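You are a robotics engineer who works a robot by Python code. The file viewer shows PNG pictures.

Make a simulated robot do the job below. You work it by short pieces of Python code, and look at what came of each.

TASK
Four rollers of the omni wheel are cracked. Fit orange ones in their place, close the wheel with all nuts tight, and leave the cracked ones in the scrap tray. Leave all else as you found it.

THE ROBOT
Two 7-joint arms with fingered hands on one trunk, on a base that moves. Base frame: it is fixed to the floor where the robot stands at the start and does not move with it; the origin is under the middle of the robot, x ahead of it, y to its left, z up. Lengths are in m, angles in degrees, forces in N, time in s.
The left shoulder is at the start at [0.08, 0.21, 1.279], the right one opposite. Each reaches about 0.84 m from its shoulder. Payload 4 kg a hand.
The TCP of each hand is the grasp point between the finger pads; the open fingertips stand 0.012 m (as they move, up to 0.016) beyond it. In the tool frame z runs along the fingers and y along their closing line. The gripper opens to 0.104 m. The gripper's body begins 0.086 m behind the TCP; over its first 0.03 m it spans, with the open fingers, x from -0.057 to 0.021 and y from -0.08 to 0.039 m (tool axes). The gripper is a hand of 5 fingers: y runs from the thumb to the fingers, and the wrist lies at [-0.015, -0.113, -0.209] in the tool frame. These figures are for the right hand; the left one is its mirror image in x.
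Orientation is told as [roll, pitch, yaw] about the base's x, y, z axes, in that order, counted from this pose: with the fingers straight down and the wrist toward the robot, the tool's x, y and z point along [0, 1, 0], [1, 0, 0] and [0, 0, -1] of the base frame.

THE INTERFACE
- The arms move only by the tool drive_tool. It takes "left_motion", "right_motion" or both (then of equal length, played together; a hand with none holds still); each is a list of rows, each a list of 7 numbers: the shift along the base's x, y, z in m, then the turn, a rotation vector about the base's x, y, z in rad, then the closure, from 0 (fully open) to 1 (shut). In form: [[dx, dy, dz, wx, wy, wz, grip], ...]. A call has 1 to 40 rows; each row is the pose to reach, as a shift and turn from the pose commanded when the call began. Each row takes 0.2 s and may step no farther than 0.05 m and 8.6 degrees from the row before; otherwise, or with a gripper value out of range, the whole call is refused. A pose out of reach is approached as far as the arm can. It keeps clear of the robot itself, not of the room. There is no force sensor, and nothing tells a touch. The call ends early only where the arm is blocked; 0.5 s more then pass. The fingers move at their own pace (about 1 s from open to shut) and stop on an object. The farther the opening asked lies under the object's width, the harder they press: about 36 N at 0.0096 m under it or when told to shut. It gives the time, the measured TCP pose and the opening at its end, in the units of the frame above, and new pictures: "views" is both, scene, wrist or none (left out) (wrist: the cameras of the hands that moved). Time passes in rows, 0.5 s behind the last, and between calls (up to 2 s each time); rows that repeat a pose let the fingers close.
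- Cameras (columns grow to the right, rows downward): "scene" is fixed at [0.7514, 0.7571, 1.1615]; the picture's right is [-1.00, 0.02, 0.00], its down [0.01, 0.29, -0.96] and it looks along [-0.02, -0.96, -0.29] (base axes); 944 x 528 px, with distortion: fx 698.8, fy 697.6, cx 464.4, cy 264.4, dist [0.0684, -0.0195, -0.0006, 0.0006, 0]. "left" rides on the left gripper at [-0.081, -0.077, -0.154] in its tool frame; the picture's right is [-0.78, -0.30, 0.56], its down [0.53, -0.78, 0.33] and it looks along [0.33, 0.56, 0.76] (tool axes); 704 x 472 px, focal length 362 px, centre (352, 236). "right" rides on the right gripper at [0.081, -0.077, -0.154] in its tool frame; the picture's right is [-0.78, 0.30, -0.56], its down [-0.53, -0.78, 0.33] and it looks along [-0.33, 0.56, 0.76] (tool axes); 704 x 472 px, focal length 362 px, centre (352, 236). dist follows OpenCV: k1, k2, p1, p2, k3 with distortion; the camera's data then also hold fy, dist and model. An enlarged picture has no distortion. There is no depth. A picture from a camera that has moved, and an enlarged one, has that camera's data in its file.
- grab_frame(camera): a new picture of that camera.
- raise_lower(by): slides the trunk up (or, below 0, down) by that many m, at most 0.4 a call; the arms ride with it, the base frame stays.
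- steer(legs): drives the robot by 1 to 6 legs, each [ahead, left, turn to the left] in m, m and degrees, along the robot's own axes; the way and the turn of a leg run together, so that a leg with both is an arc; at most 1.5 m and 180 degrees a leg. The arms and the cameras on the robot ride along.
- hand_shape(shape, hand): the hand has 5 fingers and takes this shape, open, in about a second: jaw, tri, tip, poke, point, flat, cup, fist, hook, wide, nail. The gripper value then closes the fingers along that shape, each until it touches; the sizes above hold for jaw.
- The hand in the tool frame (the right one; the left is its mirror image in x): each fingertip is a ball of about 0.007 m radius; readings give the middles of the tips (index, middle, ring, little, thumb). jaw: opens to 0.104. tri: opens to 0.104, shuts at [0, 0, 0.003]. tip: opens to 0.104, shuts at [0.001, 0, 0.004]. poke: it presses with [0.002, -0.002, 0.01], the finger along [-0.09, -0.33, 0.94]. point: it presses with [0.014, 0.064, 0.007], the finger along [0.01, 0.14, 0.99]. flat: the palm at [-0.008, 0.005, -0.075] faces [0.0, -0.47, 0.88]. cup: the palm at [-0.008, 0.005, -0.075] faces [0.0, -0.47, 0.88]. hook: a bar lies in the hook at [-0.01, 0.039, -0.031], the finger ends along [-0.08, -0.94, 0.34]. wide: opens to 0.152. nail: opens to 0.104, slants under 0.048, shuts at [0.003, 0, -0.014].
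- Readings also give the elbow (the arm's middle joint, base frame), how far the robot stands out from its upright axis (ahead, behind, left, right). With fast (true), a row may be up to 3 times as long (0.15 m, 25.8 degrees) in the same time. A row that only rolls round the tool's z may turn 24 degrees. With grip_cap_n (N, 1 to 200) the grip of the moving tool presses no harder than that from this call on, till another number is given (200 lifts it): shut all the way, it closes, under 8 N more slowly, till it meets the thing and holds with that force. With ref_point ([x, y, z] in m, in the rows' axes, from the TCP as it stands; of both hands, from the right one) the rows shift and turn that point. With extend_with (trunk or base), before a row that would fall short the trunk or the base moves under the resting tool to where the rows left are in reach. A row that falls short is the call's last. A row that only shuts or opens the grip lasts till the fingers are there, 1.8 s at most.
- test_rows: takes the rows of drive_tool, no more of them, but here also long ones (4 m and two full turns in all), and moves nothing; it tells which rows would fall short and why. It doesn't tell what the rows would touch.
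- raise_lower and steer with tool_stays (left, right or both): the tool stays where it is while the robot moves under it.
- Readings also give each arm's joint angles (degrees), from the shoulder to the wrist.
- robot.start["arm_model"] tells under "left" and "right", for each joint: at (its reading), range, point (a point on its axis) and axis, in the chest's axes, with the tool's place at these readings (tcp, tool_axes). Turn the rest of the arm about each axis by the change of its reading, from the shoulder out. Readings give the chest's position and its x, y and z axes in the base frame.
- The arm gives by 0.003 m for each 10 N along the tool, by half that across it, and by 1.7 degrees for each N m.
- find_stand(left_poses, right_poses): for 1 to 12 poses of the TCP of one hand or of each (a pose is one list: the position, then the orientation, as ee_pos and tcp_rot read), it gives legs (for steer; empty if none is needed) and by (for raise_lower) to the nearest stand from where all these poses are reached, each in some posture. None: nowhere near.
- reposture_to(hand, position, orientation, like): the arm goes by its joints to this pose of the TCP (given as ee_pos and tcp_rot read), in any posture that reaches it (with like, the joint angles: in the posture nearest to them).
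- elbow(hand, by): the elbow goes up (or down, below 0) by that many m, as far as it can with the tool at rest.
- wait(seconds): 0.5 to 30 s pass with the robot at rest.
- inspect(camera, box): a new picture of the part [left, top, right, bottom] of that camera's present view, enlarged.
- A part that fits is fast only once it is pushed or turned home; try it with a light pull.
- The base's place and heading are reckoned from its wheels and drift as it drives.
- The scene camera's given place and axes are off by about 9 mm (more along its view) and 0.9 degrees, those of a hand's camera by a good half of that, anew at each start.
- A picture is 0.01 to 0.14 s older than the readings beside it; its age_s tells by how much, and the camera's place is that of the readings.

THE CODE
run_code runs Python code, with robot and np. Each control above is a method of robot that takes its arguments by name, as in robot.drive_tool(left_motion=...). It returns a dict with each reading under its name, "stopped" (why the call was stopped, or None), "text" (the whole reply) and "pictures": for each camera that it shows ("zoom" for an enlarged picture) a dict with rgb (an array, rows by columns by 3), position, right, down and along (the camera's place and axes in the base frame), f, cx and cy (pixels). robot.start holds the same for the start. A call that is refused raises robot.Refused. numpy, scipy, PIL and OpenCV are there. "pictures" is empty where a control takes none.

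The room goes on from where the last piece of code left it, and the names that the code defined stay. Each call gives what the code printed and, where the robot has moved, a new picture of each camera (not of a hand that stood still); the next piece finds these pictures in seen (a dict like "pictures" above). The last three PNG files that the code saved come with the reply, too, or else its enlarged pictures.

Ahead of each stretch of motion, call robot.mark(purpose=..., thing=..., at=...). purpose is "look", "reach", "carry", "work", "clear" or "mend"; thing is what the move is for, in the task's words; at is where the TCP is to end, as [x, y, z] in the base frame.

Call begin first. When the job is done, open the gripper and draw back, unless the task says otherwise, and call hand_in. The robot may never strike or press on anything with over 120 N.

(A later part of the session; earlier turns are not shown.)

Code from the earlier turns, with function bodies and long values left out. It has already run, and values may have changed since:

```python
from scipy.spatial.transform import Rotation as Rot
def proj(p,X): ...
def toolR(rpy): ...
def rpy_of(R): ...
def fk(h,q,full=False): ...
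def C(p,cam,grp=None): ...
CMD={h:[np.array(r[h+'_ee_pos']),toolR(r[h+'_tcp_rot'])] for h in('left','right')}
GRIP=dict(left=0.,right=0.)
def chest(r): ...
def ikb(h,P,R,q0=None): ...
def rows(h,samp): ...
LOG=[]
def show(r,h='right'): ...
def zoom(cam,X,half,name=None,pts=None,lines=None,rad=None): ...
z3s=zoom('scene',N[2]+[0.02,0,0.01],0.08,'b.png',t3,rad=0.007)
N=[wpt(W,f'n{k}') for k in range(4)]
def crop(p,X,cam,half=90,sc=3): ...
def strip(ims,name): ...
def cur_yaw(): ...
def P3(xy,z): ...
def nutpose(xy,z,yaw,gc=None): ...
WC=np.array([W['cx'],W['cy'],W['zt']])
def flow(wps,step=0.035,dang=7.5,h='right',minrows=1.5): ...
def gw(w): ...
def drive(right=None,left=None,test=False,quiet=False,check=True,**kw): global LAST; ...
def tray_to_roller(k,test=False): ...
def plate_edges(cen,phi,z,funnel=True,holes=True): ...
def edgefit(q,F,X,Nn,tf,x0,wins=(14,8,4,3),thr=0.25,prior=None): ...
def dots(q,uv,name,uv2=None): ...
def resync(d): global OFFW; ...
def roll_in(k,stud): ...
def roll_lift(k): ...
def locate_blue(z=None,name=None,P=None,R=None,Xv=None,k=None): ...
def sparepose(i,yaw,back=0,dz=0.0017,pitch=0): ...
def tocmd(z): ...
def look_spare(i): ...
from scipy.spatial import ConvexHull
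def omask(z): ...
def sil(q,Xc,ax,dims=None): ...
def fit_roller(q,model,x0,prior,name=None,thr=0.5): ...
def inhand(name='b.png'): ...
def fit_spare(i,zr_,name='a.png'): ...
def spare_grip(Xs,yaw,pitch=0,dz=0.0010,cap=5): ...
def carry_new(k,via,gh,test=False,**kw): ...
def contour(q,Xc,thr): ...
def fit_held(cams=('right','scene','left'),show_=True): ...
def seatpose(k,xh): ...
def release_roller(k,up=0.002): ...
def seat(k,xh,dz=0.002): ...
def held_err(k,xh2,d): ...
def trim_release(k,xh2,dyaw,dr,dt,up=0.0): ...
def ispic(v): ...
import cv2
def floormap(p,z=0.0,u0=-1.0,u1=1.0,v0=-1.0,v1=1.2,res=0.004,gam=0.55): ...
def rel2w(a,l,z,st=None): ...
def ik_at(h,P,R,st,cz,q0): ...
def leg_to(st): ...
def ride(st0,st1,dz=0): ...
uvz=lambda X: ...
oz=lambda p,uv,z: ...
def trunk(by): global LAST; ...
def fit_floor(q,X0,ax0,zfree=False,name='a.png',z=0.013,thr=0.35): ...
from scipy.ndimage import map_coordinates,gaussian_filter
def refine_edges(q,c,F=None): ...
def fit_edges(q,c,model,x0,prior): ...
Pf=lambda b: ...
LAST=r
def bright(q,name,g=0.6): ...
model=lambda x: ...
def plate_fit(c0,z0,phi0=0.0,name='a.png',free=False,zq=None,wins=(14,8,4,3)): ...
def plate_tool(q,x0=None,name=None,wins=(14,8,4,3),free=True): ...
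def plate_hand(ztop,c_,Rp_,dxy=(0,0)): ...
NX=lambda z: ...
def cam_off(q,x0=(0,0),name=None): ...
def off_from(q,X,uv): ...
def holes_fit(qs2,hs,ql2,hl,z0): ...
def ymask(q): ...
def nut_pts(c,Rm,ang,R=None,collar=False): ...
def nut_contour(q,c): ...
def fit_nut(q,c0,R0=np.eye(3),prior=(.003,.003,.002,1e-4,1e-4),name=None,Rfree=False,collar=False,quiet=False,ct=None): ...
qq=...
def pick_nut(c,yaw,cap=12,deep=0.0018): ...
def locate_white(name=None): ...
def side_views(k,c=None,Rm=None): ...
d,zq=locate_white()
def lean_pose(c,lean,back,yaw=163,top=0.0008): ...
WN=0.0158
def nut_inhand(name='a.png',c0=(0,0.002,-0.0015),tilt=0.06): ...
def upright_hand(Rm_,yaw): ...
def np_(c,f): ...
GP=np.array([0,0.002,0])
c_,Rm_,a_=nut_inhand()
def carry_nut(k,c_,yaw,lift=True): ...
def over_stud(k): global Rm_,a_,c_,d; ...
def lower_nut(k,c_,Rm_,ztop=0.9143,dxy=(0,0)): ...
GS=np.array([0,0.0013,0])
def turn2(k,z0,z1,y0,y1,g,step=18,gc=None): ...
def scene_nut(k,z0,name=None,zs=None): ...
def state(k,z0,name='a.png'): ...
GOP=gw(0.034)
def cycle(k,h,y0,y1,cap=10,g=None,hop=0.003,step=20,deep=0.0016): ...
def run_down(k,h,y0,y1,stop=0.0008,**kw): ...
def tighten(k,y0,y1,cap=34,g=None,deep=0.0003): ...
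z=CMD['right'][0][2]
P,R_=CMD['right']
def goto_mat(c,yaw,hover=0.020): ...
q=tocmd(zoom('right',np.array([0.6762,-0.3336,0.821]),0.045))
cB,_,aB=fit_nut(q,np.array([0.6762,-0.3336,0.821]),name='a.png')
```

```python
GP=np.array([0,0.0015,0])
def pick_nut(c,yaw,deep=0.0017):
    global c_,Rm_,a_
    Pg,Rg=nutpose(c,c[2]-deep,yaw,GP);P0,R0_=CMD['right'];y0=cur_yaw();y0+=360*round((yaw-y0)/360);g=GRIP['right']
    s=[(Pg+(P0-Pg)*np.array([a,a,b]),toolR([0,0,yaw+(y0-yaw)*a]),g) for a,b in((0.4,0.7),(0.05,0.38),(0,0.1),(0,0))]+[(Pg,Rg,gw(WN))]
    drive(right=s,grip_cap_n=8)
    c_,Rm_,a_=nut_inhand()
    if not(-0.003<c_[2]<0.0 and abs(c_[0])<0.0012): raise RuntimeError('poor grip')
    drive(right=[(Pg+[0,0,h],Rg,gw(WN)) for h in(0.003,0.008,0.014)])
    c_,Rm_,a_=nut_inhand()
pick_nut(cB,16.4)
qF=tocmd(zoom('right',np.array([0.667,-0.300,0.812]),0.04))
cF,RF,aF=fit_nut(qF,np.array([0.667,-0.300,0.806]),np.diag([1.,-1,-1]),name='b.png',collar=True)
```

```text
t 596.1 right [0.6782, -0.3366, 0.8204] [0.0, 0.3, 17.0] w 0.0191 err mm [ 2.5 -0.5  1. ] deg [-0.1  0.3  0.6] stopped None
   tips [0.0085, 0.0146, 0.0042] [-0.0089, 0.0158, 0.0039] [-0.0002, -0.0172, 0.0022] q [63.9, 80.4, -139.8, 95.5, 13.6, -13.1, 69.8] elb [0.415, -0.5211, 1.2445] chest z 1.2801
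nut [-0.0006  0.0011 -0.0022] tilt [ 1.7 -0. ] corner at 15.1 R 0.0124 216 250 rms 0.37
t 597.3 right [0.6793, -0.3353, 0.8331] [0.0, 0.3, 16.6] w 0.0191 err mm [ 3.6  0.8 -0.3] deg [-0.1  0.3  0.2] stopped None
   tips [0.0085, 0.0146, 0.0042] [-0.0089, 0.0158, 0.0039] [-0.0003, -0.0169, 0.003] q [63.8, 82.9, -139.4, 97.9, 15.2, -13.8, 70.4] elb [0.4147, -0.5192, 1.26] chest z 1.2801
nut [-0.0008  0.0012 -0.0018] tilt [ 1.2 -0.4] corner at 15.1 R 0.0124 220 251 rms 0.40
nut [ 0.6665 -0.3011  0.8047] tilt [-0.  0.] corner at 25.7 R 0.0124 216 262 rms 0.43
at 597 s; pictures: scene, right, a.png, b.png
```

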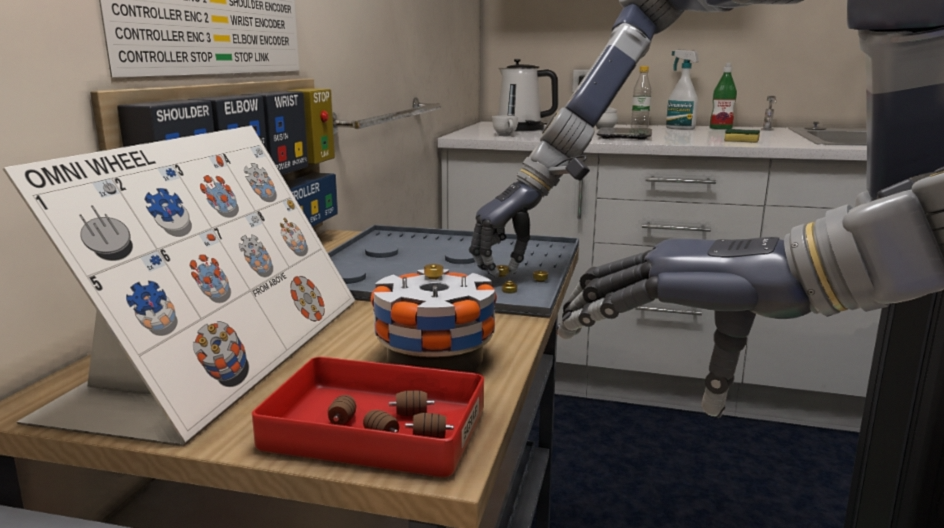

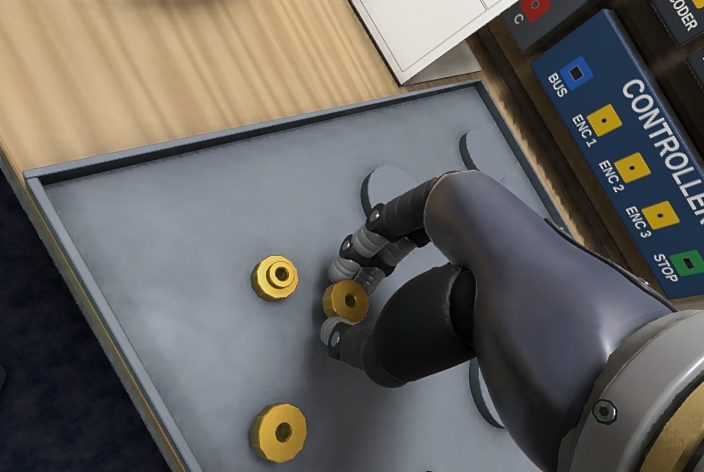

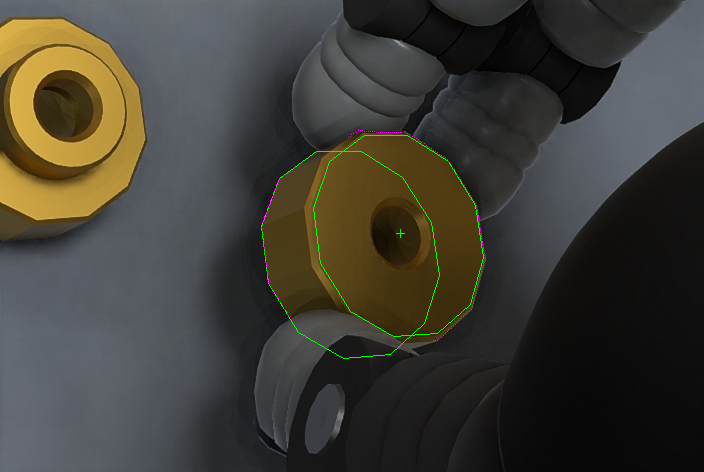

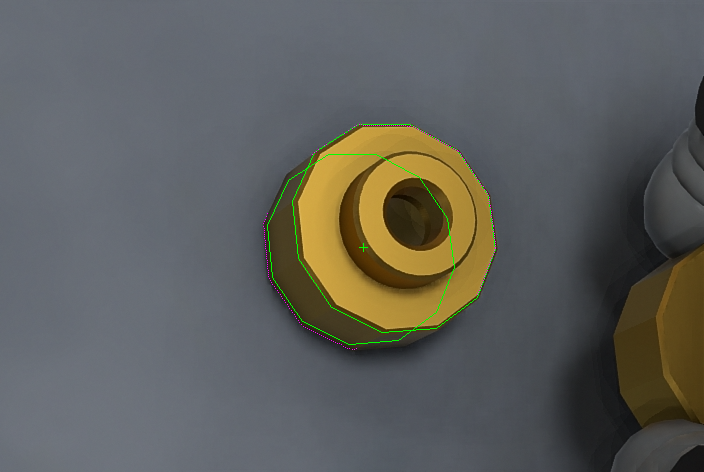

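```python
WOFF=np.zeros(3)
def carry_nut(k,c_,yaw):
    g=GRIP['right'];Rg=toolR([0,0,yaw]);Pe=P3(N[k][:2],0.9275)-Rg@c_;P,R_=CMD['right'];y0=cur_yaw();y0+=360*round((yaw-y0)/360)
    robot.mark(purpose='carry',thing='nut',at=list(map(float,Pe-[0,0,0.012])))
    d=Pe-P;d[2]=0;L=np.linalg.norm(d);u=d/L;fy=lambda f:[0,0,y0+(yaw-y0)*f]
    Pw=P3((WC-0.11*u)[:2],0);Pw=P+u*((Pw-P)@u);Pw[2]=0.928
    s=flow([(P+0.008*u+[0,0,0.020],fy(0.06),g),(Pw,fy(0.6),g),(Pe-0.02*u+[0,0,0.011],fy(0.97),g),(Pe,fy(1),g)],step=0.028,dang=7.8)
    return drive(right=s)
def scene_nut(k,z0,name=None,zs=None):
    zs=zs or C(zoom('scene',WC+[0,0,0.01],0.05),'scene');c0=P3(N[k][:2],z0);ct=nut_contour(zs,c0-[0,0,0.005])
    if len(ct):ct=ct[ct[:,1]<proj(zs,c0-[0,0,0.006])[0][1]]      # upper outline only
    c,Rm,a=fit_nut(zs,c0,prior=(.0005,1e-5,.003,1e-4,1e-4),name=name,quiet=True,ct=ct);return c[2],a
ZREF=[scene_nut(k,0.9107,zs=C(z3s,'scene')) for k in range(4)];print(ZREF)
print('first nut now',(scene_nut(3,0.9107)[0]-ZREF[3][0])*1000)
carry_nut(1,c_,143)
zs,zl=over_stud(1)
```

```text
[(np.float64(0.9109971420759498), np.float64(3.6548982417724662)), (np.float64(0.9109281492736526), np.float64(2.1307676386198704)), (np.float64(0.910937348499513), np.float64(2.4639325662377103)), (np.float64(0.9109717378203799), np.float64(3.6992772275784906))]
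first nut now -0.02335294820698941
t 602.7 right [0.7807, -0.0171, 0.9266] [-0.2, 0.0, 143.3] w 0.0204 err mm [ 3.4 -0.1  0.9] deg [ 0.2 -0.1  0.3] stopped None
   tips [0.0085, 0.0146, 0.0042] [-0.0092, 0.0157, 0.0028] [-0.0011, -0.0171, 0.0033] q [-14.3, 82.9, -122.8, 27.2, -29.9, 87.0, 58.1] elb [0.6416, -0.2235, 1.2509] chest z 1.2781
nut [-0.0008  0.0007 -0.0025] tilt [1.  0.8] corner at 16.0 R 0.0124 171 215 rms 0.33
plate [ 0.7775 -0.0512  0.8959] yaw -0.72 tilt [0. 0.] 136 145 rms 0.45
hand true-cmd [ 1.47 -0.4  -0.03]
nut bottom - stud top mm [ 2.16 -0.66  4.68] axis [-0.022  0.     1.   ]
at 603 s; pictures: scene, right, a.png, b.png, c.png
```

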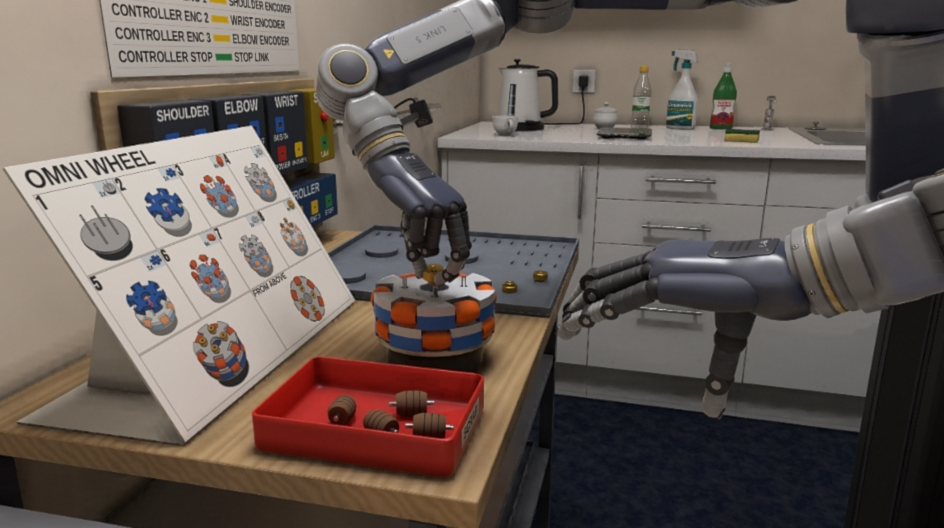

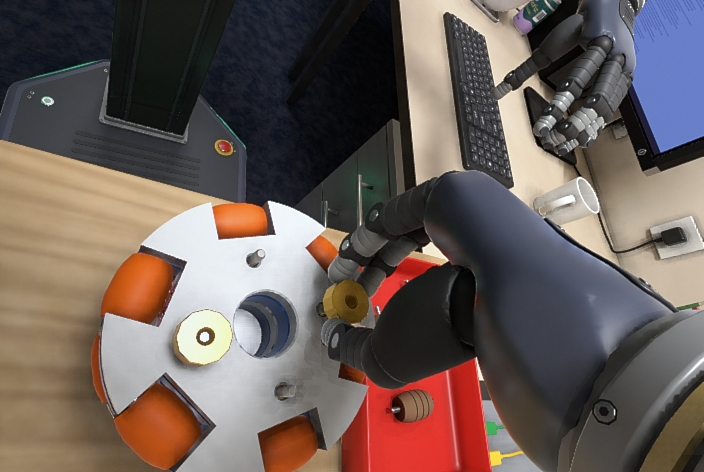

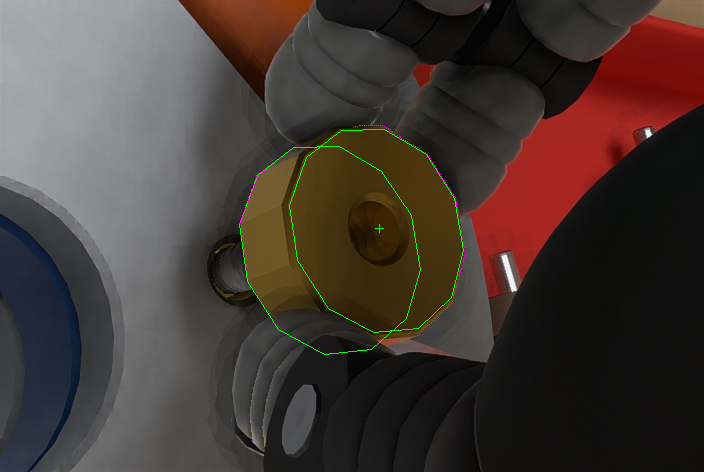

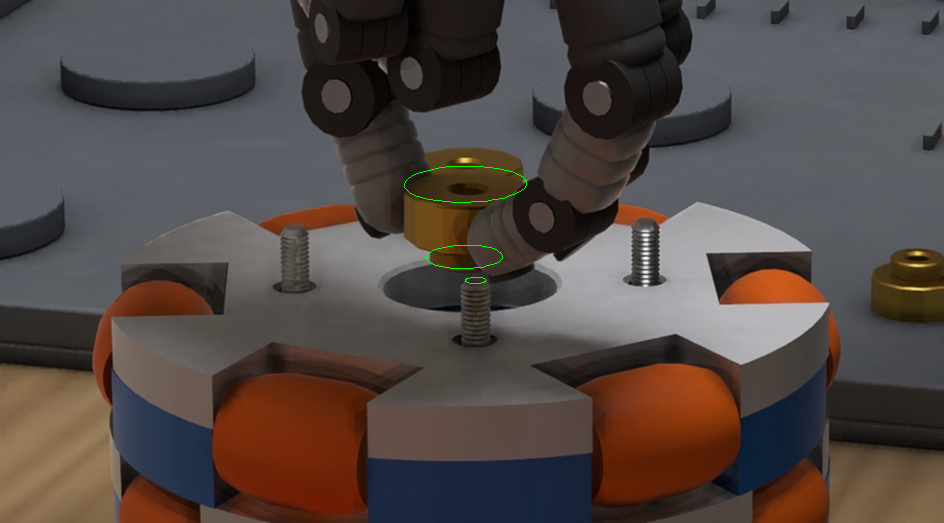

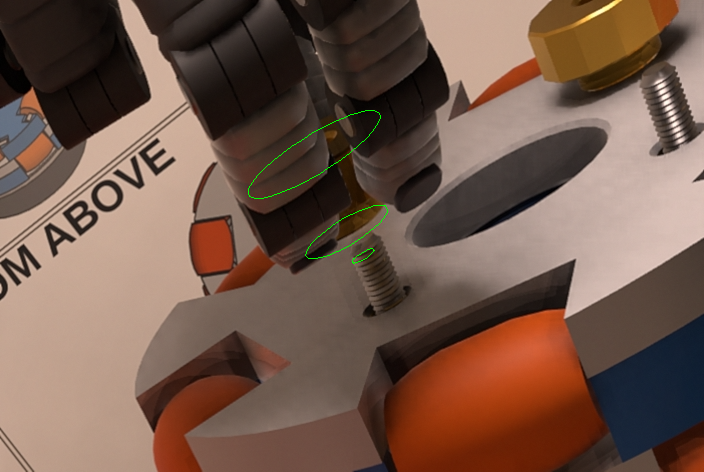

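```python
resync(d);c_=np.array([-0.0011,0.0011,-0.0018]);Rm_=np.diag([1.,-1,-1])
lower_nut(1,c_,Rm_)
a,h=state(1,0.915)
print(LAST["right joints allow a turn about the tool's z of"])
z=CMD['right'][0][2]
for y1 in(-104,-112,-125): 
    print(y1,robot.test_rows(right_motion=rows('right',turn2(1,z,z-0.001,143,y1,GRIP['right'])))['text'][:400])
```

```text
t 604.4 right [0.7793, -0.016, 0.9137] [-0.2, 0.0, 143.3] w 0.0204 err mm [2.2 1.2 1.2] deg [ 0.2 -0.1  0.3] stopped None
   tips [0.01, 0.0155, 0.0026] [-0.0092, 0.0157, 0.0028] [0.0003, -0.0184, 0.0022] q [-14.9, 81.3, -122.9, 25.9, -30.3, 86.5, 57.2] elb [0.6404, -0.2196, 1.2441] chest z 1.2781
nut in tool [-0.8  0.1 -3. ] corner(base) 7.9 | scene: over tight 15.26 mm corner 29.9
[80.0, -20.0]
-104 right hand would fall short: row 7, 8, 9, 10, 11, 12, 13, 14, 15 (row 7: joint 5, 7 at its end (1 is at the shoulder); short by 0.002 m and 8.0 degrees; another posture of the arm reaches the last pose; with extend_with the robot looks for a place from which the rows are in reach)
right fingertips at the last pose, as now bent (base frame): [[0.784, -0.031, 0.908], [0.766, -0.027, 0.908], [0.755, 
-112 right hand would fall short: row 7, 8, 9, 10, 11, 12, 13, 14, 15, 16 (row 7: joint 5, 7 at its end (1 is at the shoulder); short by 0.002 m and 3.0 degrees; another posture of the arm reaches the last pose; with extend_with the robot looks for a place from which the rows are in reach)
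right fingertips at the last pose, as now bent (base frame): [[0.781, -0.031, 0.908], [0.764, -0.026, 0.908], [0.7
-125 right hand would fall short: row 7, 8, 9, 10, 11, 12, 13, 14, 15, 16 (row 7: joint 5, 7 at its end (1 is at the shoulder); short by 0.001 m and 9.0 degrees; another posture of the arm reaches the last pose; with extend_with the robot looks for a place from which the rows are in reach)
right fingertips at the last pose, as now bent (base frame): [[0.778, -0.032, 0.908], [0.762, -0.022, 0.908], [0.7
at 604 s; pictures: scene, right, a.png, b.png
```

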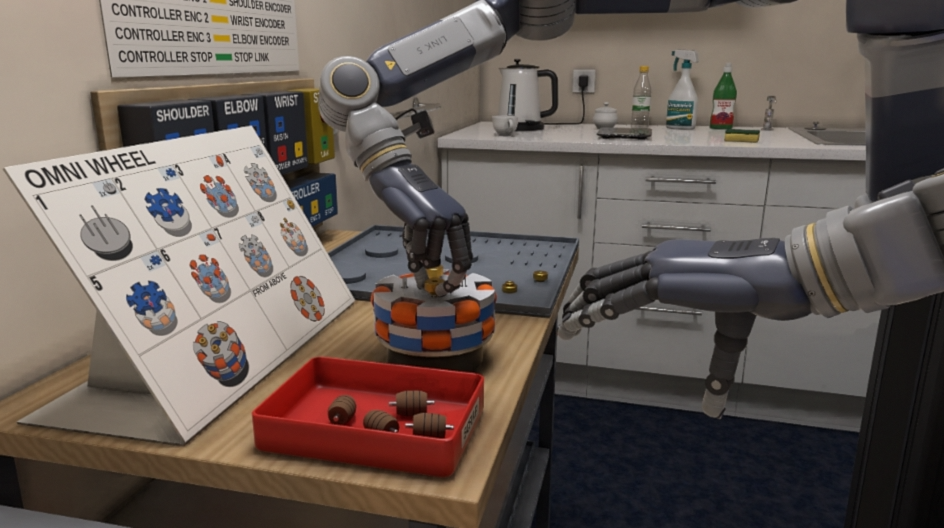

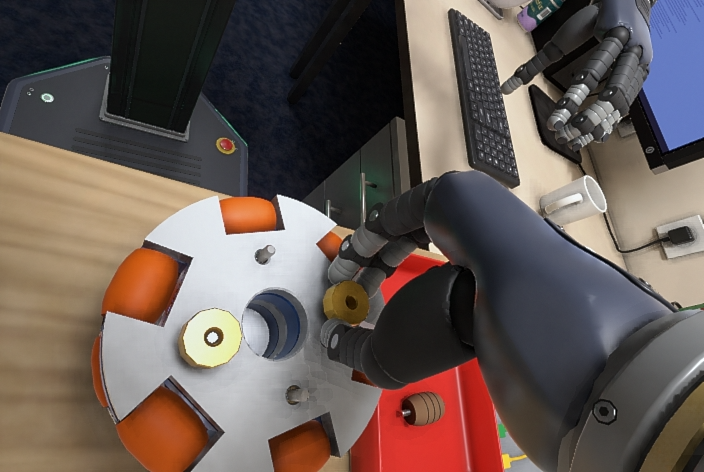

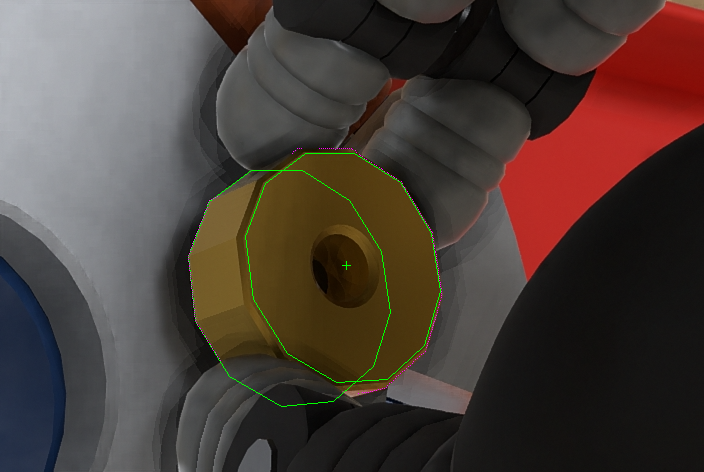

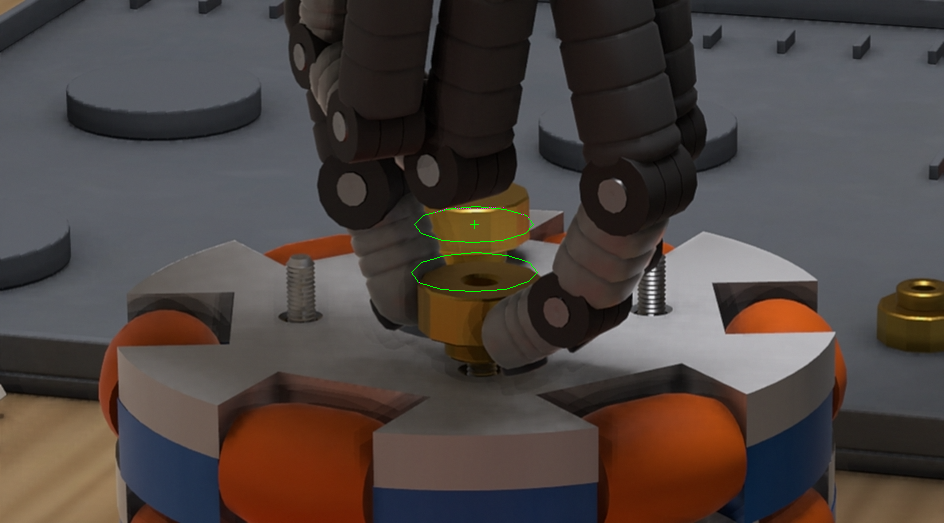

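```python
z=CMD['right'][0][2]
for y1 in(70,60,50,40): 
    print(y1,robot.test_rows(right_motion=rows('right',turn2(1,z,z-0.0004,143,y1,GRIP['right'])))['text'][:160])
for y in (143,120,100,80,60,40,20,0):
    Pq,Rq=nutpose(N[1],0.913,y,GS);qq=ikb('right',Pq,Rq,q0=qq[0] if y<143 else None);print(y,qq)
```

```text
70 every row is in reach
right fingertips at the last pose, as now bent (base frame): [[0.774, 0.001, 0.909], [0.792, -0.004, 0.909], [0.8, -0.029, 0.977], [0.811,
60 every row is in reach
right fingertips at the last pose, as now bent (base frame): [[0.777, 0.001, 0.909], [0.793, -0.007, 0.909], [0.797, -0.032, 0.977], [0.80
50 every row is in reach
right fingertips at the last pose, as now bent (base frame): [[0.78, 0.001, 0.909], [0.794, -0.01, 0.909], [0.794, -0.035, 0.977], [0.802,
40 every row is in reach
right fingertips at the last pose, as now bent (base frame): [[0.783, 0.001, 0.909], [0.795, -0.013, 0.909], [0.79, -0.038, 0.977], [0.797
143 (array([ -15.,   81., -122.,   25.,  -31.,   87.,   57.]), True, array([ 0.642, -0.218,  1.241]), array([ 0.877, -0.073,  1.122]))
120 (array([  -3.,   83., -119.,   45.,  -32.,   67.,   78.]), True, array([ 0.638, -0.279,  1.254]), array([ 0.847, -0.108,  1.122]))
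100 (array([   5.,   85., -118.,   59.,  -37.,   50.,   98.]), True, array([ 0.628, -0.32 ,  1.261]), array([ 0.812, -0.126,  1.122]))
80 (array([  10.,   87., -121.,   71.,  -46.,   32.,  124.]), True, array([ 0.621, -0.341,  1.276]), array([ 0.772, -0.131,  1.122]))
60 (array([   2.,   99., -140.,   81.,  -41.,    8.,  150.]), True, array([ 0.628, -0.299,  1.343]), array([ 0.733, -0.123,  1.122]))
40 (array([  -3.,  102., -143.,   87.,   43.,  -14.,   88.]), True, array([ 0.629, -0.274,  1.358]), array([ 0.698, -0.101,  1.122]))
20 (array([  -2.,   97., -134.,   90.,   45.,  -36.,   97.]), True, array([ 0.634, -0.281,  1.332]), array([ 0.674, -0.069,  1.122]))
0 (array([  -5.,   94., -129.,   88.,   50.,  -54.,  109.]), True, array([ 0.64 , -0.264,  1.311]), array([ 0.662, -0.031,  1.122]))
at 604 s; pictures: scene
```

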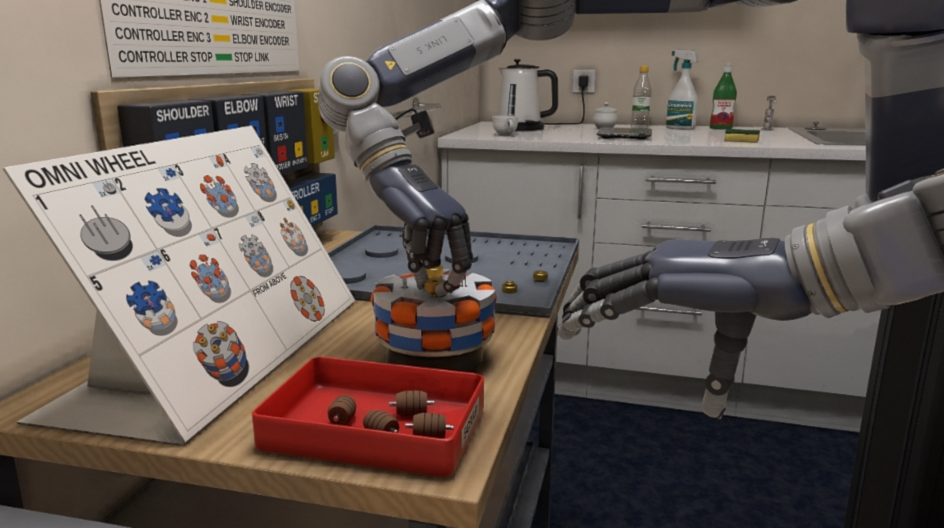

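```python
robot.mark(purpose='work',thing='nut',at=list(map(float,N[1])))
drive(right=turn2(1,z,z-0.0002,143,58,GRIP['right']))
a,h=state(1,0.9145)
z=CMD['right'][0][2]
for st in(18,8):
  for y1 in(30,0,-104): 
    print(st,y1,robot.test_rows(right_motion=rows('right',turn2(1,z,z-0.0004,58,y1,GRIP['right'],st)))['text'][:200])
```

```text
t 606.0 right [0.7772, -0.017, 0.9123] [0.2, 0.1, 57.9] w 0.0183 err mm [ 1.1 -0.2  0. ] deg [ 0.   0.2 -0.1] stopped None
   tips [0.0087, 0.0149, 0.0037] [-0.0092, 0.0157, 0.0028] [-0.0007, -0.0167, 0.0033] q [-1.7, 102.2, -144.9, 81.4, -17.8, 4.9, 133.9] elb [0.6265, -0.2837, 1.3563] chest z 1.2779
nut in tool [-1.3  0.8 -3.1] corner(base) 17.0 | scene: over tight 3.72 mm corner 18.5
18 30 right hand would fall short: row 1, 2, 3 (row 1: joint 3 at its end (1 is at the shoulder); short by 0.0 m and 3.0 degrees; another posture of the arm reaches the last pose; with extend_with the robot
18 0 right hand would fall short: row 1, 2, 3, 4, 5 (row 1: joint 3 at its end (1 is at the shoulder); short by 0.0 m and 3.0 degrees; another posture of the arm reaches the last pose; with extend_with the
18 -104 right hand would fall short: row 1, 2, 3, 4, 5, 6, 7, 8, 9, 10 (row 1: joint 3, 7 at its end (1 is at the shoulder); short by 0.002 m and 3.0 degrees; another posture of the arm reaches the last pose;
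8 30 right hand would fall short: row 2, 3, 4, 5 (row 2: joint 3 at its end (1 is at the shoulder); short by 0.0 m and 7.0 degrees; another posture of the arm reaches the last pose; with extend_with the ro
8 0 right hand would fall short: row 2, 3, 4, 5, 6, 7, 8, 9 (row 2: joint 3 at its end (1 is at the shoulder); short by 0.0 m and 7.0 degrees; another posture of the arm reaches the last pose; with extend
8 -104 right hand would fall short: row 2, 3, 4, 5, 6, 7, 8, 9, 10, 11, 12, 13, 14, 15, 16, 17, 18, 19, 20, 21, 22 (row 2: joint 3, 7 at its end (1 is at the shoulder); short by 0.001 m and 7.0 degrees; anot
at 606 s; pictures: scene, right, a.png, b.png
```

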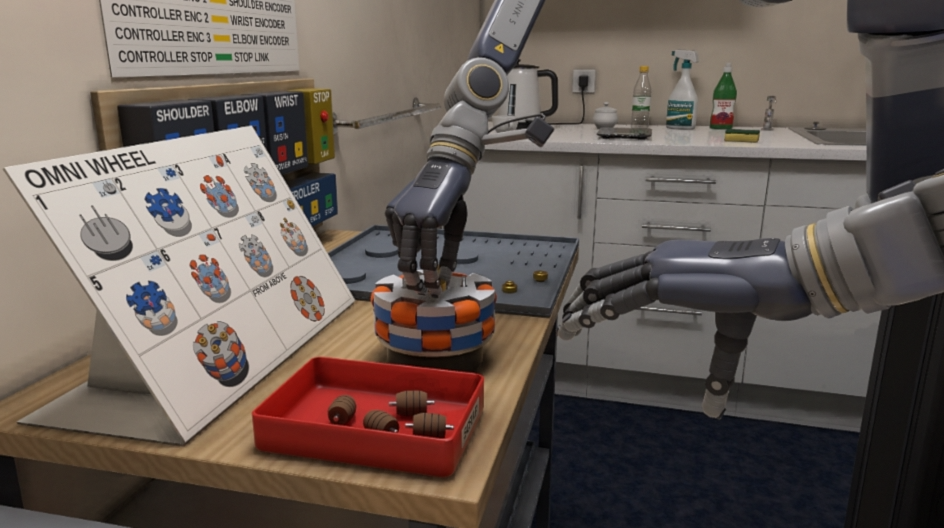

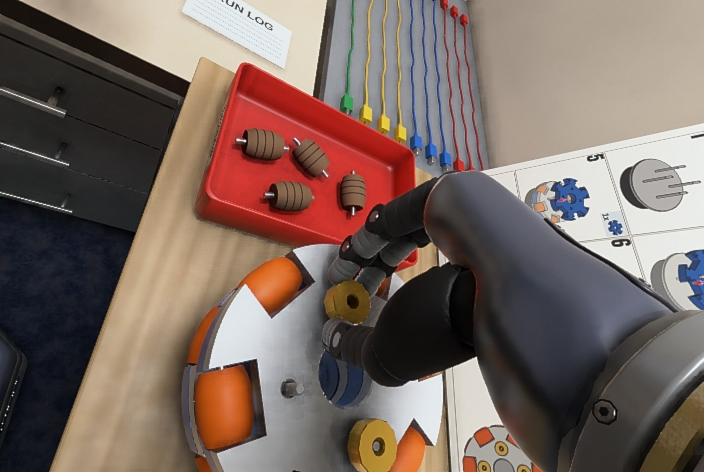

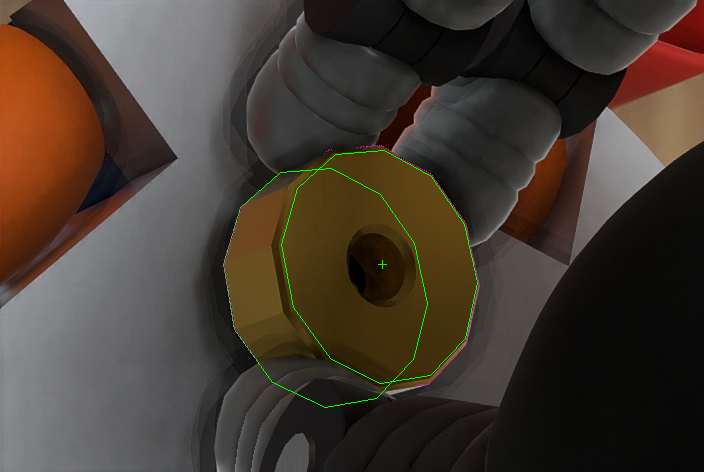

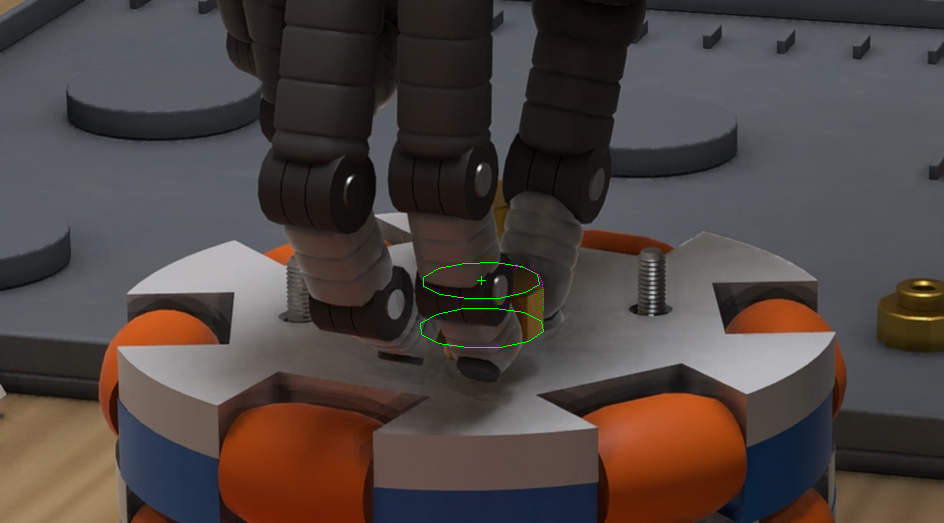

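```python
def fkw(qq):
    c,A=chest(LAST);A=Rot.from_euler('z',LAST['robot x, y, heading'][2],degrees=True).as_matrix();o=fk('right',qq,True);return c+A@o[0],A@o[1]
qn=np.array(LAST['right_joint angles']);print(fkw(qn)[0],LAST['right_ee_pos'])
for zh in(0.95,):
  P1,R1=nutpose(N[1],zh,58,GS);q1=ikb('right',P1,R1)[0]
  for yg,q0 in((143,[-10,78,-88,28,112,-92,-115]),(100,[5,75,-100,60,105,-60,-60]),(70,[10,75,-100,75,90,-40,-20])):
    P2,R2=nutpose(N[1],zh,yg,GS);q2,ok=ikb('right',P2,R2,q0=q0)[:2];print(yg,q1,q2,ok)
    for f in np.linspace(0,1,9):
        p_,R__=fkw(q1+(q2-q1)*f);print('   ',p_.round(3),rpy_of(R__).round())
```

```text
[ 0.7763 -0.0152  0.9152] [0.7772, -0.017, 0.9123]
143 [   0.  107. -143.   84.  -26.    8.  144.] [ -11.   77.  -87.   30.  115.  -95. -113.] True
    [ 0.777 -0.02   0.946] [ 0.  0. 58.]
    [0.861 0.033 0.995] [-16. -15.  63.]
    [0.938 0.032 1.039] [-34. -19.  63.]
    [ 0.985 -0.008  1.056] [-46. -12.  57.]
    [ 0.991 -0.06   1.04 ] [-51.   5.  51.]
    [ 0.958 -0.094  1.003] [-45.  26.  55.]
    [ 0.901 -0.095  0.966] [-21.  40.  81.]
    [ 0.836 -0.065  0.946] [  4.  28. 118.]
    [ 0.777 -0.014  0.954] [  0.   0. 143.]
100 [   0.  107. -143.   84.  -26.    8.  144.] [ 10.  75. -93.  62. 112. -63. -68.] True
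    [ 0.777 -0.02   0.946] [ 0.  0. 58.]
    [0.82  0.019 0.971] [ -6. -11.  60.]
    [0.866 0.025 0.991] [-15. -17.  59.]
    [0.901 0.006 0.995] [-23. -16.  56.]
    [ 0.912 -0.026  0.982] [-27.  -8.  54.]
    [ 0.897 -0.052  0.959] [-26.   3.  55.]
    [ 0.862 -0.06   0.938] [-18.  12.  65.]
    [ 0.818 -0.047  0.93 ] [-7. 13. 82.]
    [ 0.776 -0.019  0.946] [ -0.   1. 100.]
70 [   0.  107. -143.   84.  -26.    8.  144.] [ 18.  77. -99.  79.  92. -44. -23.] True
    [ 0.777 -0.02   0.946] [ 0.  0. 58.]
    [0.796 0.012 0.96 ] [-2. -9. 59.]
    [0.821 0.024 0.973] [ -6. -15.  57.]
    [0.844 0.02  0.979] [-10. -17.  55.]
    [0.857 0.004 0.976] [-13. -15.  52.]
    [ 0.856 -0.014  0.965] [-14. -10.  51.]
    [ 0.841 -0.028  0.953] [-12.  -4.  53.]
    [ 0.814 -0.031  0.946] [-7.  1. 59.]
    [ 0.781 -0.023  0.951] [-1.  0. 69.]
at 606 s; pictures: none, as the robot has not moved
```

```python
def flip_path(tilt,yv,zh=0.932):
    P,R_=CMD['right'];Pc=nutpose(N[1],zh,58,GS)[0]
    s=[(P,R_,GOP),(P+[0,0,0.008],R_,GOP)];keep=[P.copy(),R_.copy()];CMD['right']=[s[-1][0],R_];g0=GRIP['right'];GRIP['right']=GOP
    wp=[(Pc,[t[0],t[1],y],GOP) for t,y in zip(tilt,yv)]+[(Pc,[0,0,80],GOP)]
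    s+=flow(wp,dang=8);CMD['right']=keep;GRIP['right']=g0
    s+=[(*nutpose(N[1],z_,y,GS),GOP) for z_,y in((0.928,101),(0.922,122),(0.916,140),(0.9135,143))]
    return s
def tail(k): return [(*nutpose(N[k],0.913,y,GS),GOP) for y in(100,50,0,-50,-104)]
res=[]
for ro,pi_ in((0,15),(0,-15),(15,0),(-15,0),(11,11),(11,-11),(-11,11),(-11,-11)):
  for y in(45,60):
    s=flip_path([(ro,pi_)],[y]);t=robot.test_rows(right_motion=rows('right',s+tail(1)))['text'];print(ro,pi_,y,len(s),t[:110].replace('\n',' '))
```

```text
0 15 45 15 right hand would fall short: row 4, 5, 6, 7, 17, 18, 19, 20 (row 4: joint 3, 7 at its end (1 is at the shoulde
0 15 60 12 right hand would fall short: row 14, 15, 16, 17 (row 14: joint 3, 7 at its end (1 is at the shoulder); short b
0 -15 45 15 right hand would fall short: row 17, 18, 19, 20 (row 17: joint 3, 7 at its end (1 is at the shoulder); short b
0 -15 60 12 right hand would fall short: row 14, 15, 16, 17 (row 14: joint 3, 7 at its end (1 is at the shoulder); short b
15 0 45 15 right hand would fall short: row 17, 18, 19, 20 (row 17: joint 3 at its end (1 is at the shoulder); short by 0
15 0 60 12 right hand would fall short: row 14, 15, 16, 17 (row 14: joint 3 at its end (1 is at the shoulder); short by 0
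-15 0 45 15 right hand would fall short: row 3, 4, 5, 6, 7, 8, 9, 17, 18, 19, 20 (row 3: joint 3, 7 at its end (1 is at th
-15 0 60 12 right hand would fall short: row 3, 4, 5, 6, 14, 15, 16, 17 (row 3: joint 3, 7 at its end (1 is at the shoulde
11 11 45 15 right hand would fall short: row 17, 18, 19, 20 (row 17: joint 3, 7 at its end (1 is at the shoulder); short b
11 11 60 12 right hand would fall short: row 14, 15, 16, 17 (row 14: joint 3, 7 at its end (1 is at the shoulder); short b
11 -11 45 15 right hand would fall short: row 17, 18, 19, 20 (row 17: joint 3, 7 at its end (1 is at the shoulder); short b
11 -11 60 12 right hand would fall short: row 14, 15, 16, 17 (row 14: joint 3, 7 at its end (1 is at the shoulder); short b
-11 11 45 15 right hand would fall short: row 3, 4, 5, 6, 7, 8, 9, 17, 18, 19, 20 (row 3: joint 3, 7 at its end (1 is at th
-11 11 60 12 right hand would fall short: row 4, 5, 14, 15, 16, 17 (row 4: joint 3, 7 at its end (1 is at the shoulder); sh
-11 -11 45 15 right hand would fall short: row 17, 18, 19, 20 (row 17: joint 3 at its end (1 is at the shoulder); short by 0
-11 -11 60 12 right hand would fall short: row 14, 15, 16, 17 (row 14: joint 3, 7 at its end (1 is at the shoulder); short b
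at 606 s; pictures: scene
```

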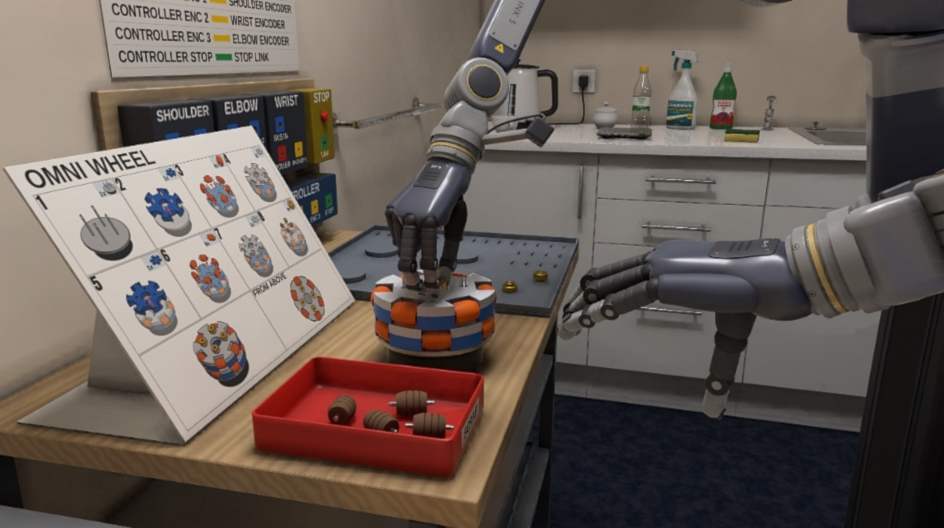

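```python
P,R_=CMD['right']
robot.mark(purpose='mend',thing='nut (arm posture for turning it)',at=list(map(float,nutpose(N[1],0.913,143,GS)[0])))
drive(right=[(P,R_,GOP),(P+[0,0,0.008],R_,GOP),(P+[0,0,0.026],R_,GOP),(P+[0,0,0.043],R_,GOP)])
a,h=state(1,0.9145)
off=np.array([0.0027,-0.0003,0.0005])
P2,R2=nutpose(N[1],0.953,75,GS);q2=ikb('right',P2,R2,q0=[18,72,-92,77,92,-48,-30])[0];q1=np.array(LAST['right_joint angles'])
for f in np.linspace(0,1,9):
    p_,R__=fkw(q1+(q2-q1)*f);print('   ',p_.round(3),rpy_of(R__).round())
print(q1,q2)
```

```text
t 608.1 right [0.7774, -0.0171, 0.9553] [0.1, 0.1, 58.2] w 0.0345 err mm [ 1.3 -0.3  0. ] deg [-0.   0.1  0.2] stopped None
   tips [0.0088, 0.0235, 0.0045] [-0.0095, 0.0246, 0.0028] [0.0001, -0.0257, 0.0025] q [-1.2, 109.7, -144.3, 85.2, -15.4, 7.8, 135.1] elb [0.6149, -0.281, 1.3937] chest z 1.2778
nut in tool [-1.6  1.9 39.9] corner(base) 16.7 | scene: over tight 15.14 mm corner 0.4
    [ 0.775 -0.016  0.958] [-0. -0. 58.]
    [0.797 0.019 0.97 ] [-3. -9. 60.]
    [0.824 0.033 0.982] [ -8. -15.  58.]
    [0.846 0.028 0.985] [-12. -17.  56.]
    [0.857 0.012 0.979] [-15. -14.  53.]
    [ 0.853 -0.006  0.966] [-15.  -8.  53.]
    [ 0.834 -0.018  0.953] [-12.  -2.  56.]
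    [ 0.805 -0.02   0.947] [-6.  2. 64.]
    [ 0.773 -0.013  0.954] [ 1. -0. 75.]
[  -1.2  109.7 -144.3   85.2  -15.4    7.8  135.1] [ 17.  72. -92.  77.  92. -51. -31.]
at 608 s; pictures: scene, right, a.png, b.png
```

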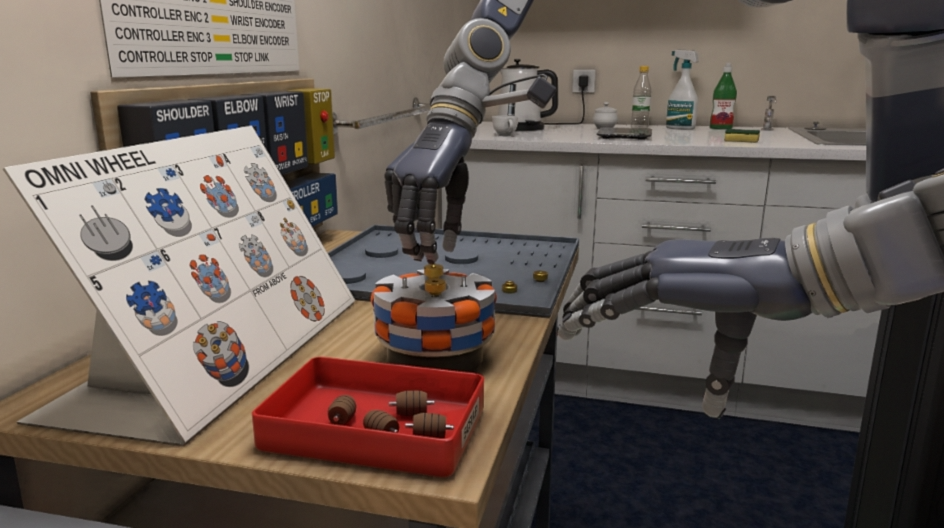

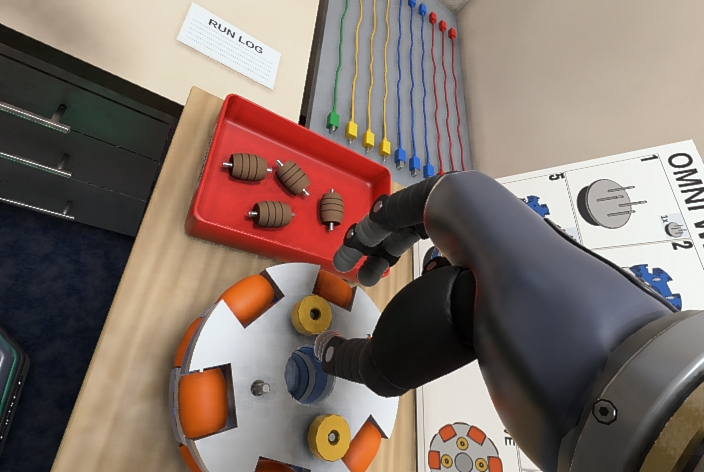

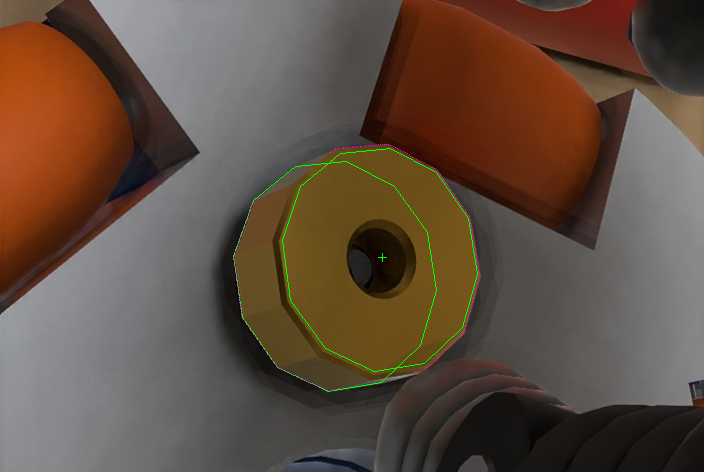

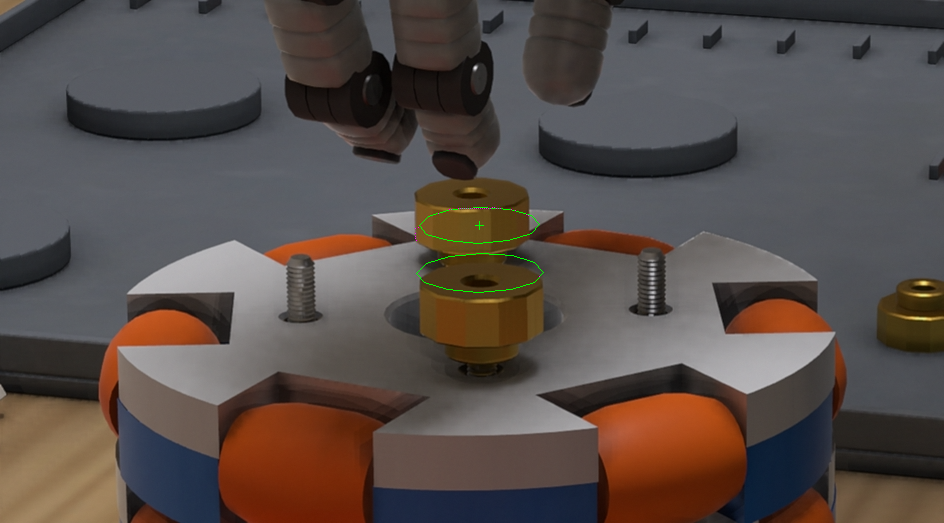

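```python
r=robot.reposture_to(hand='right',position=[float(x) for x in P2+off],orientation=[0,0,75],like=[float(x) for x in q2]);LAST=r;LOG.append(r)
CMD['right']=[P2.copy(),R2.copy()];show(r,'right');print(r['stopped'],r["right joints allow a turn about the tool's z of"])
d,zq=locate_white('a.png')
s=[(*nutpose(N[1],z_,y,GS),GOP) for z_,y in((0.946,83),(0.936,100),(0.927,120),(0.918,138),(0.9135,143))]
print(robot.test_rows(right_motion=rows('right',s+tail(1)))['text'])
```

```text
t 611.9 right [0.7801, -0.0179, 0.954] [0.1, 0.1, 75.0] w 0.0345 err mm [ 3.6 -1.   1. ] deg [-0.1  0.1 -0. ] stopped None
   tips [0.0088, 0.0235, 0.0045] [-0.0095, 0.0246, 0.0028] [0.0001, -0.0257, 0.0025] q [17.0, 74.2, -94.0, 77.1, 93.6, -49.6, -31.2] elb [0.5934, -0.3773, 1.198] chest z 1.2787
Traceback (most recent call last):
  File "code179", line 2, in <module>
    CMD['right']=[P2.copy(),R2.copy()];show(r,'right');print(r['stopped'],r["right joints allow a turn about the tool's z of"])
                                                                          ~^^^^^^^^^^^^^^^^^^^^^^^^^^^^^^^^^^^^^^^^^^^^^^^^^^^
KeyError: "right joints allow a turn about the tool's z of"
at 612 s; pictures: scene, right
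```

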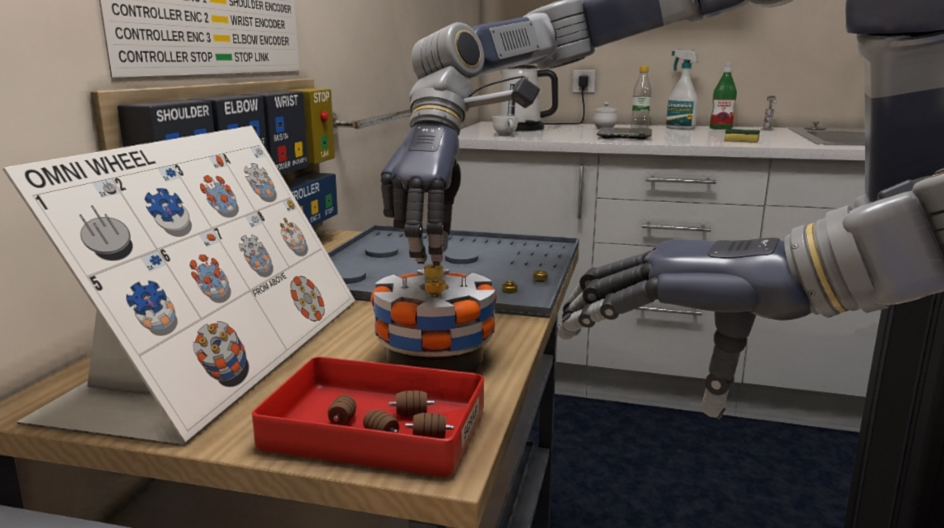

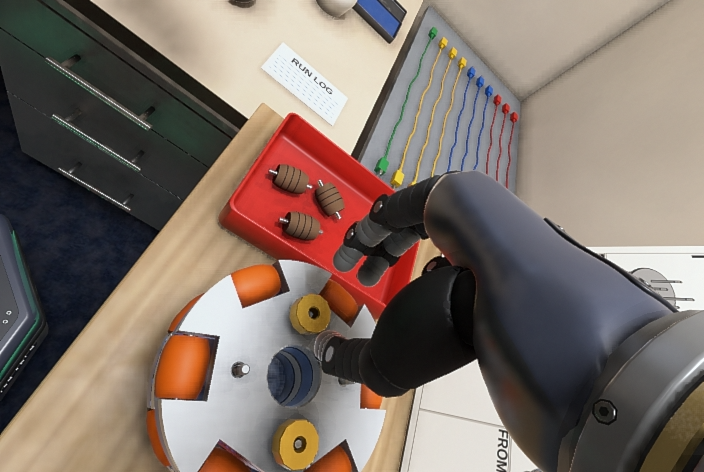

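```python
d,zq=locate_white('a.png');resync(d)
def tail(k,y1=-104): return [(*nutpose(N[k],0.913,y,GS),GOP) for y in(100,50,0,-50,y1)]
s=[(*nutpose(N[1],z_,y,GS),GOP) for z_,y in((0.946,83),(0.936,100),(0.927,120),(0.918,138),(0.9135,143))]
for y1 in(-104,-112): print(robot.test_rows(right_motion=rows('right',s+tail(1,y1)))['text'][:200])
def scene_nut(k,z0,name=None,zs=None):
    zs=zs or C(zoom('scene',WC+[0,0,0.01],0.05),'scene');c0=P3(N[k][:2],z0)
    m=ymask(zs).astype(np.uint8);m=cv2.morphologyEx(m,cv2.MORPH_OPEN,np.ones((3,3),np.uint8));cs,_=cv2.findContours(m,cv2.RETR_EXTERNAL,cv2.CHAIN_APPROX_NONE)
    ct=np.vstack([c[:,0] for c in cs]).astype(float);E=ConvexHull(proj(zs,nut_pts(c0+[0.0003,0,0],np.eye(3),0))).equations;dd=(ct@E[:,:2].T+E[:,2]).max(1);ct=ct[np.abs(dd)<5]
    im=(np.asarray(zs['rgb']).astype(float)/255);ct=refine_edges(zs,ct,gaussian_filter(im[...,0]+im[...,1]-2*im[...,2],0.8))
    c,Rm,a=fit_nut(zs,c0,prior=(.0005,1e-5,.003,1e-4,1e-4),name=name,quiet=True,ct=ct);return c[2],a
ZREF=[scene_nut(k,0.9109,zs=C(z3s,'scene')) for k in range(4)];print(ZREF)
print((scene_nut(3,0.9109)[0]-ZREF[3][0])*1000,(scene_nut(1,0.9146,'b.png')[0]-ZREF[1][0])*1000)
```

```text
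plate [ 0.7792 -0.0509  0.8949] yaw -0.59 tilt [0. 0.] 145 152 rms 0.45
hand true-cmd [-0.23 -0.64  0.97]
every row is in reach
right fingertips at the last pose, as now bent (base frame): [[0.783, -0.039, 0.908], [0.766, -0.035, 0.908], [0.758, -0.001, 0.967], [0.746, 0.003, 0.973], [0.786, 0.01, 0.909]]
every row is in reach
right fingertips at the last pose, as now bent (base frame): [[0.78, -0.04, 0.908], [0.763, -0.033, 0.908], [0.76, 0.002, 0.967], [0.749, 0.007, 0.973], [0.79, 0.009, 0.909]]
[(np.float64(0.9110426146909882), np.float64(3.9233572970603094)), (np.float64(0.9109652497686291), np.float64(2.1520331453707264)), (np.float64(0.9109800770708184), np.float64(0.2459714424266871)), (np.float64(0.9110136349816477), np.float64(3.457240409040795))]
0.03425396142675563 3.893572195122097
at 612 s; pictures: scene, a.png, b.png
```

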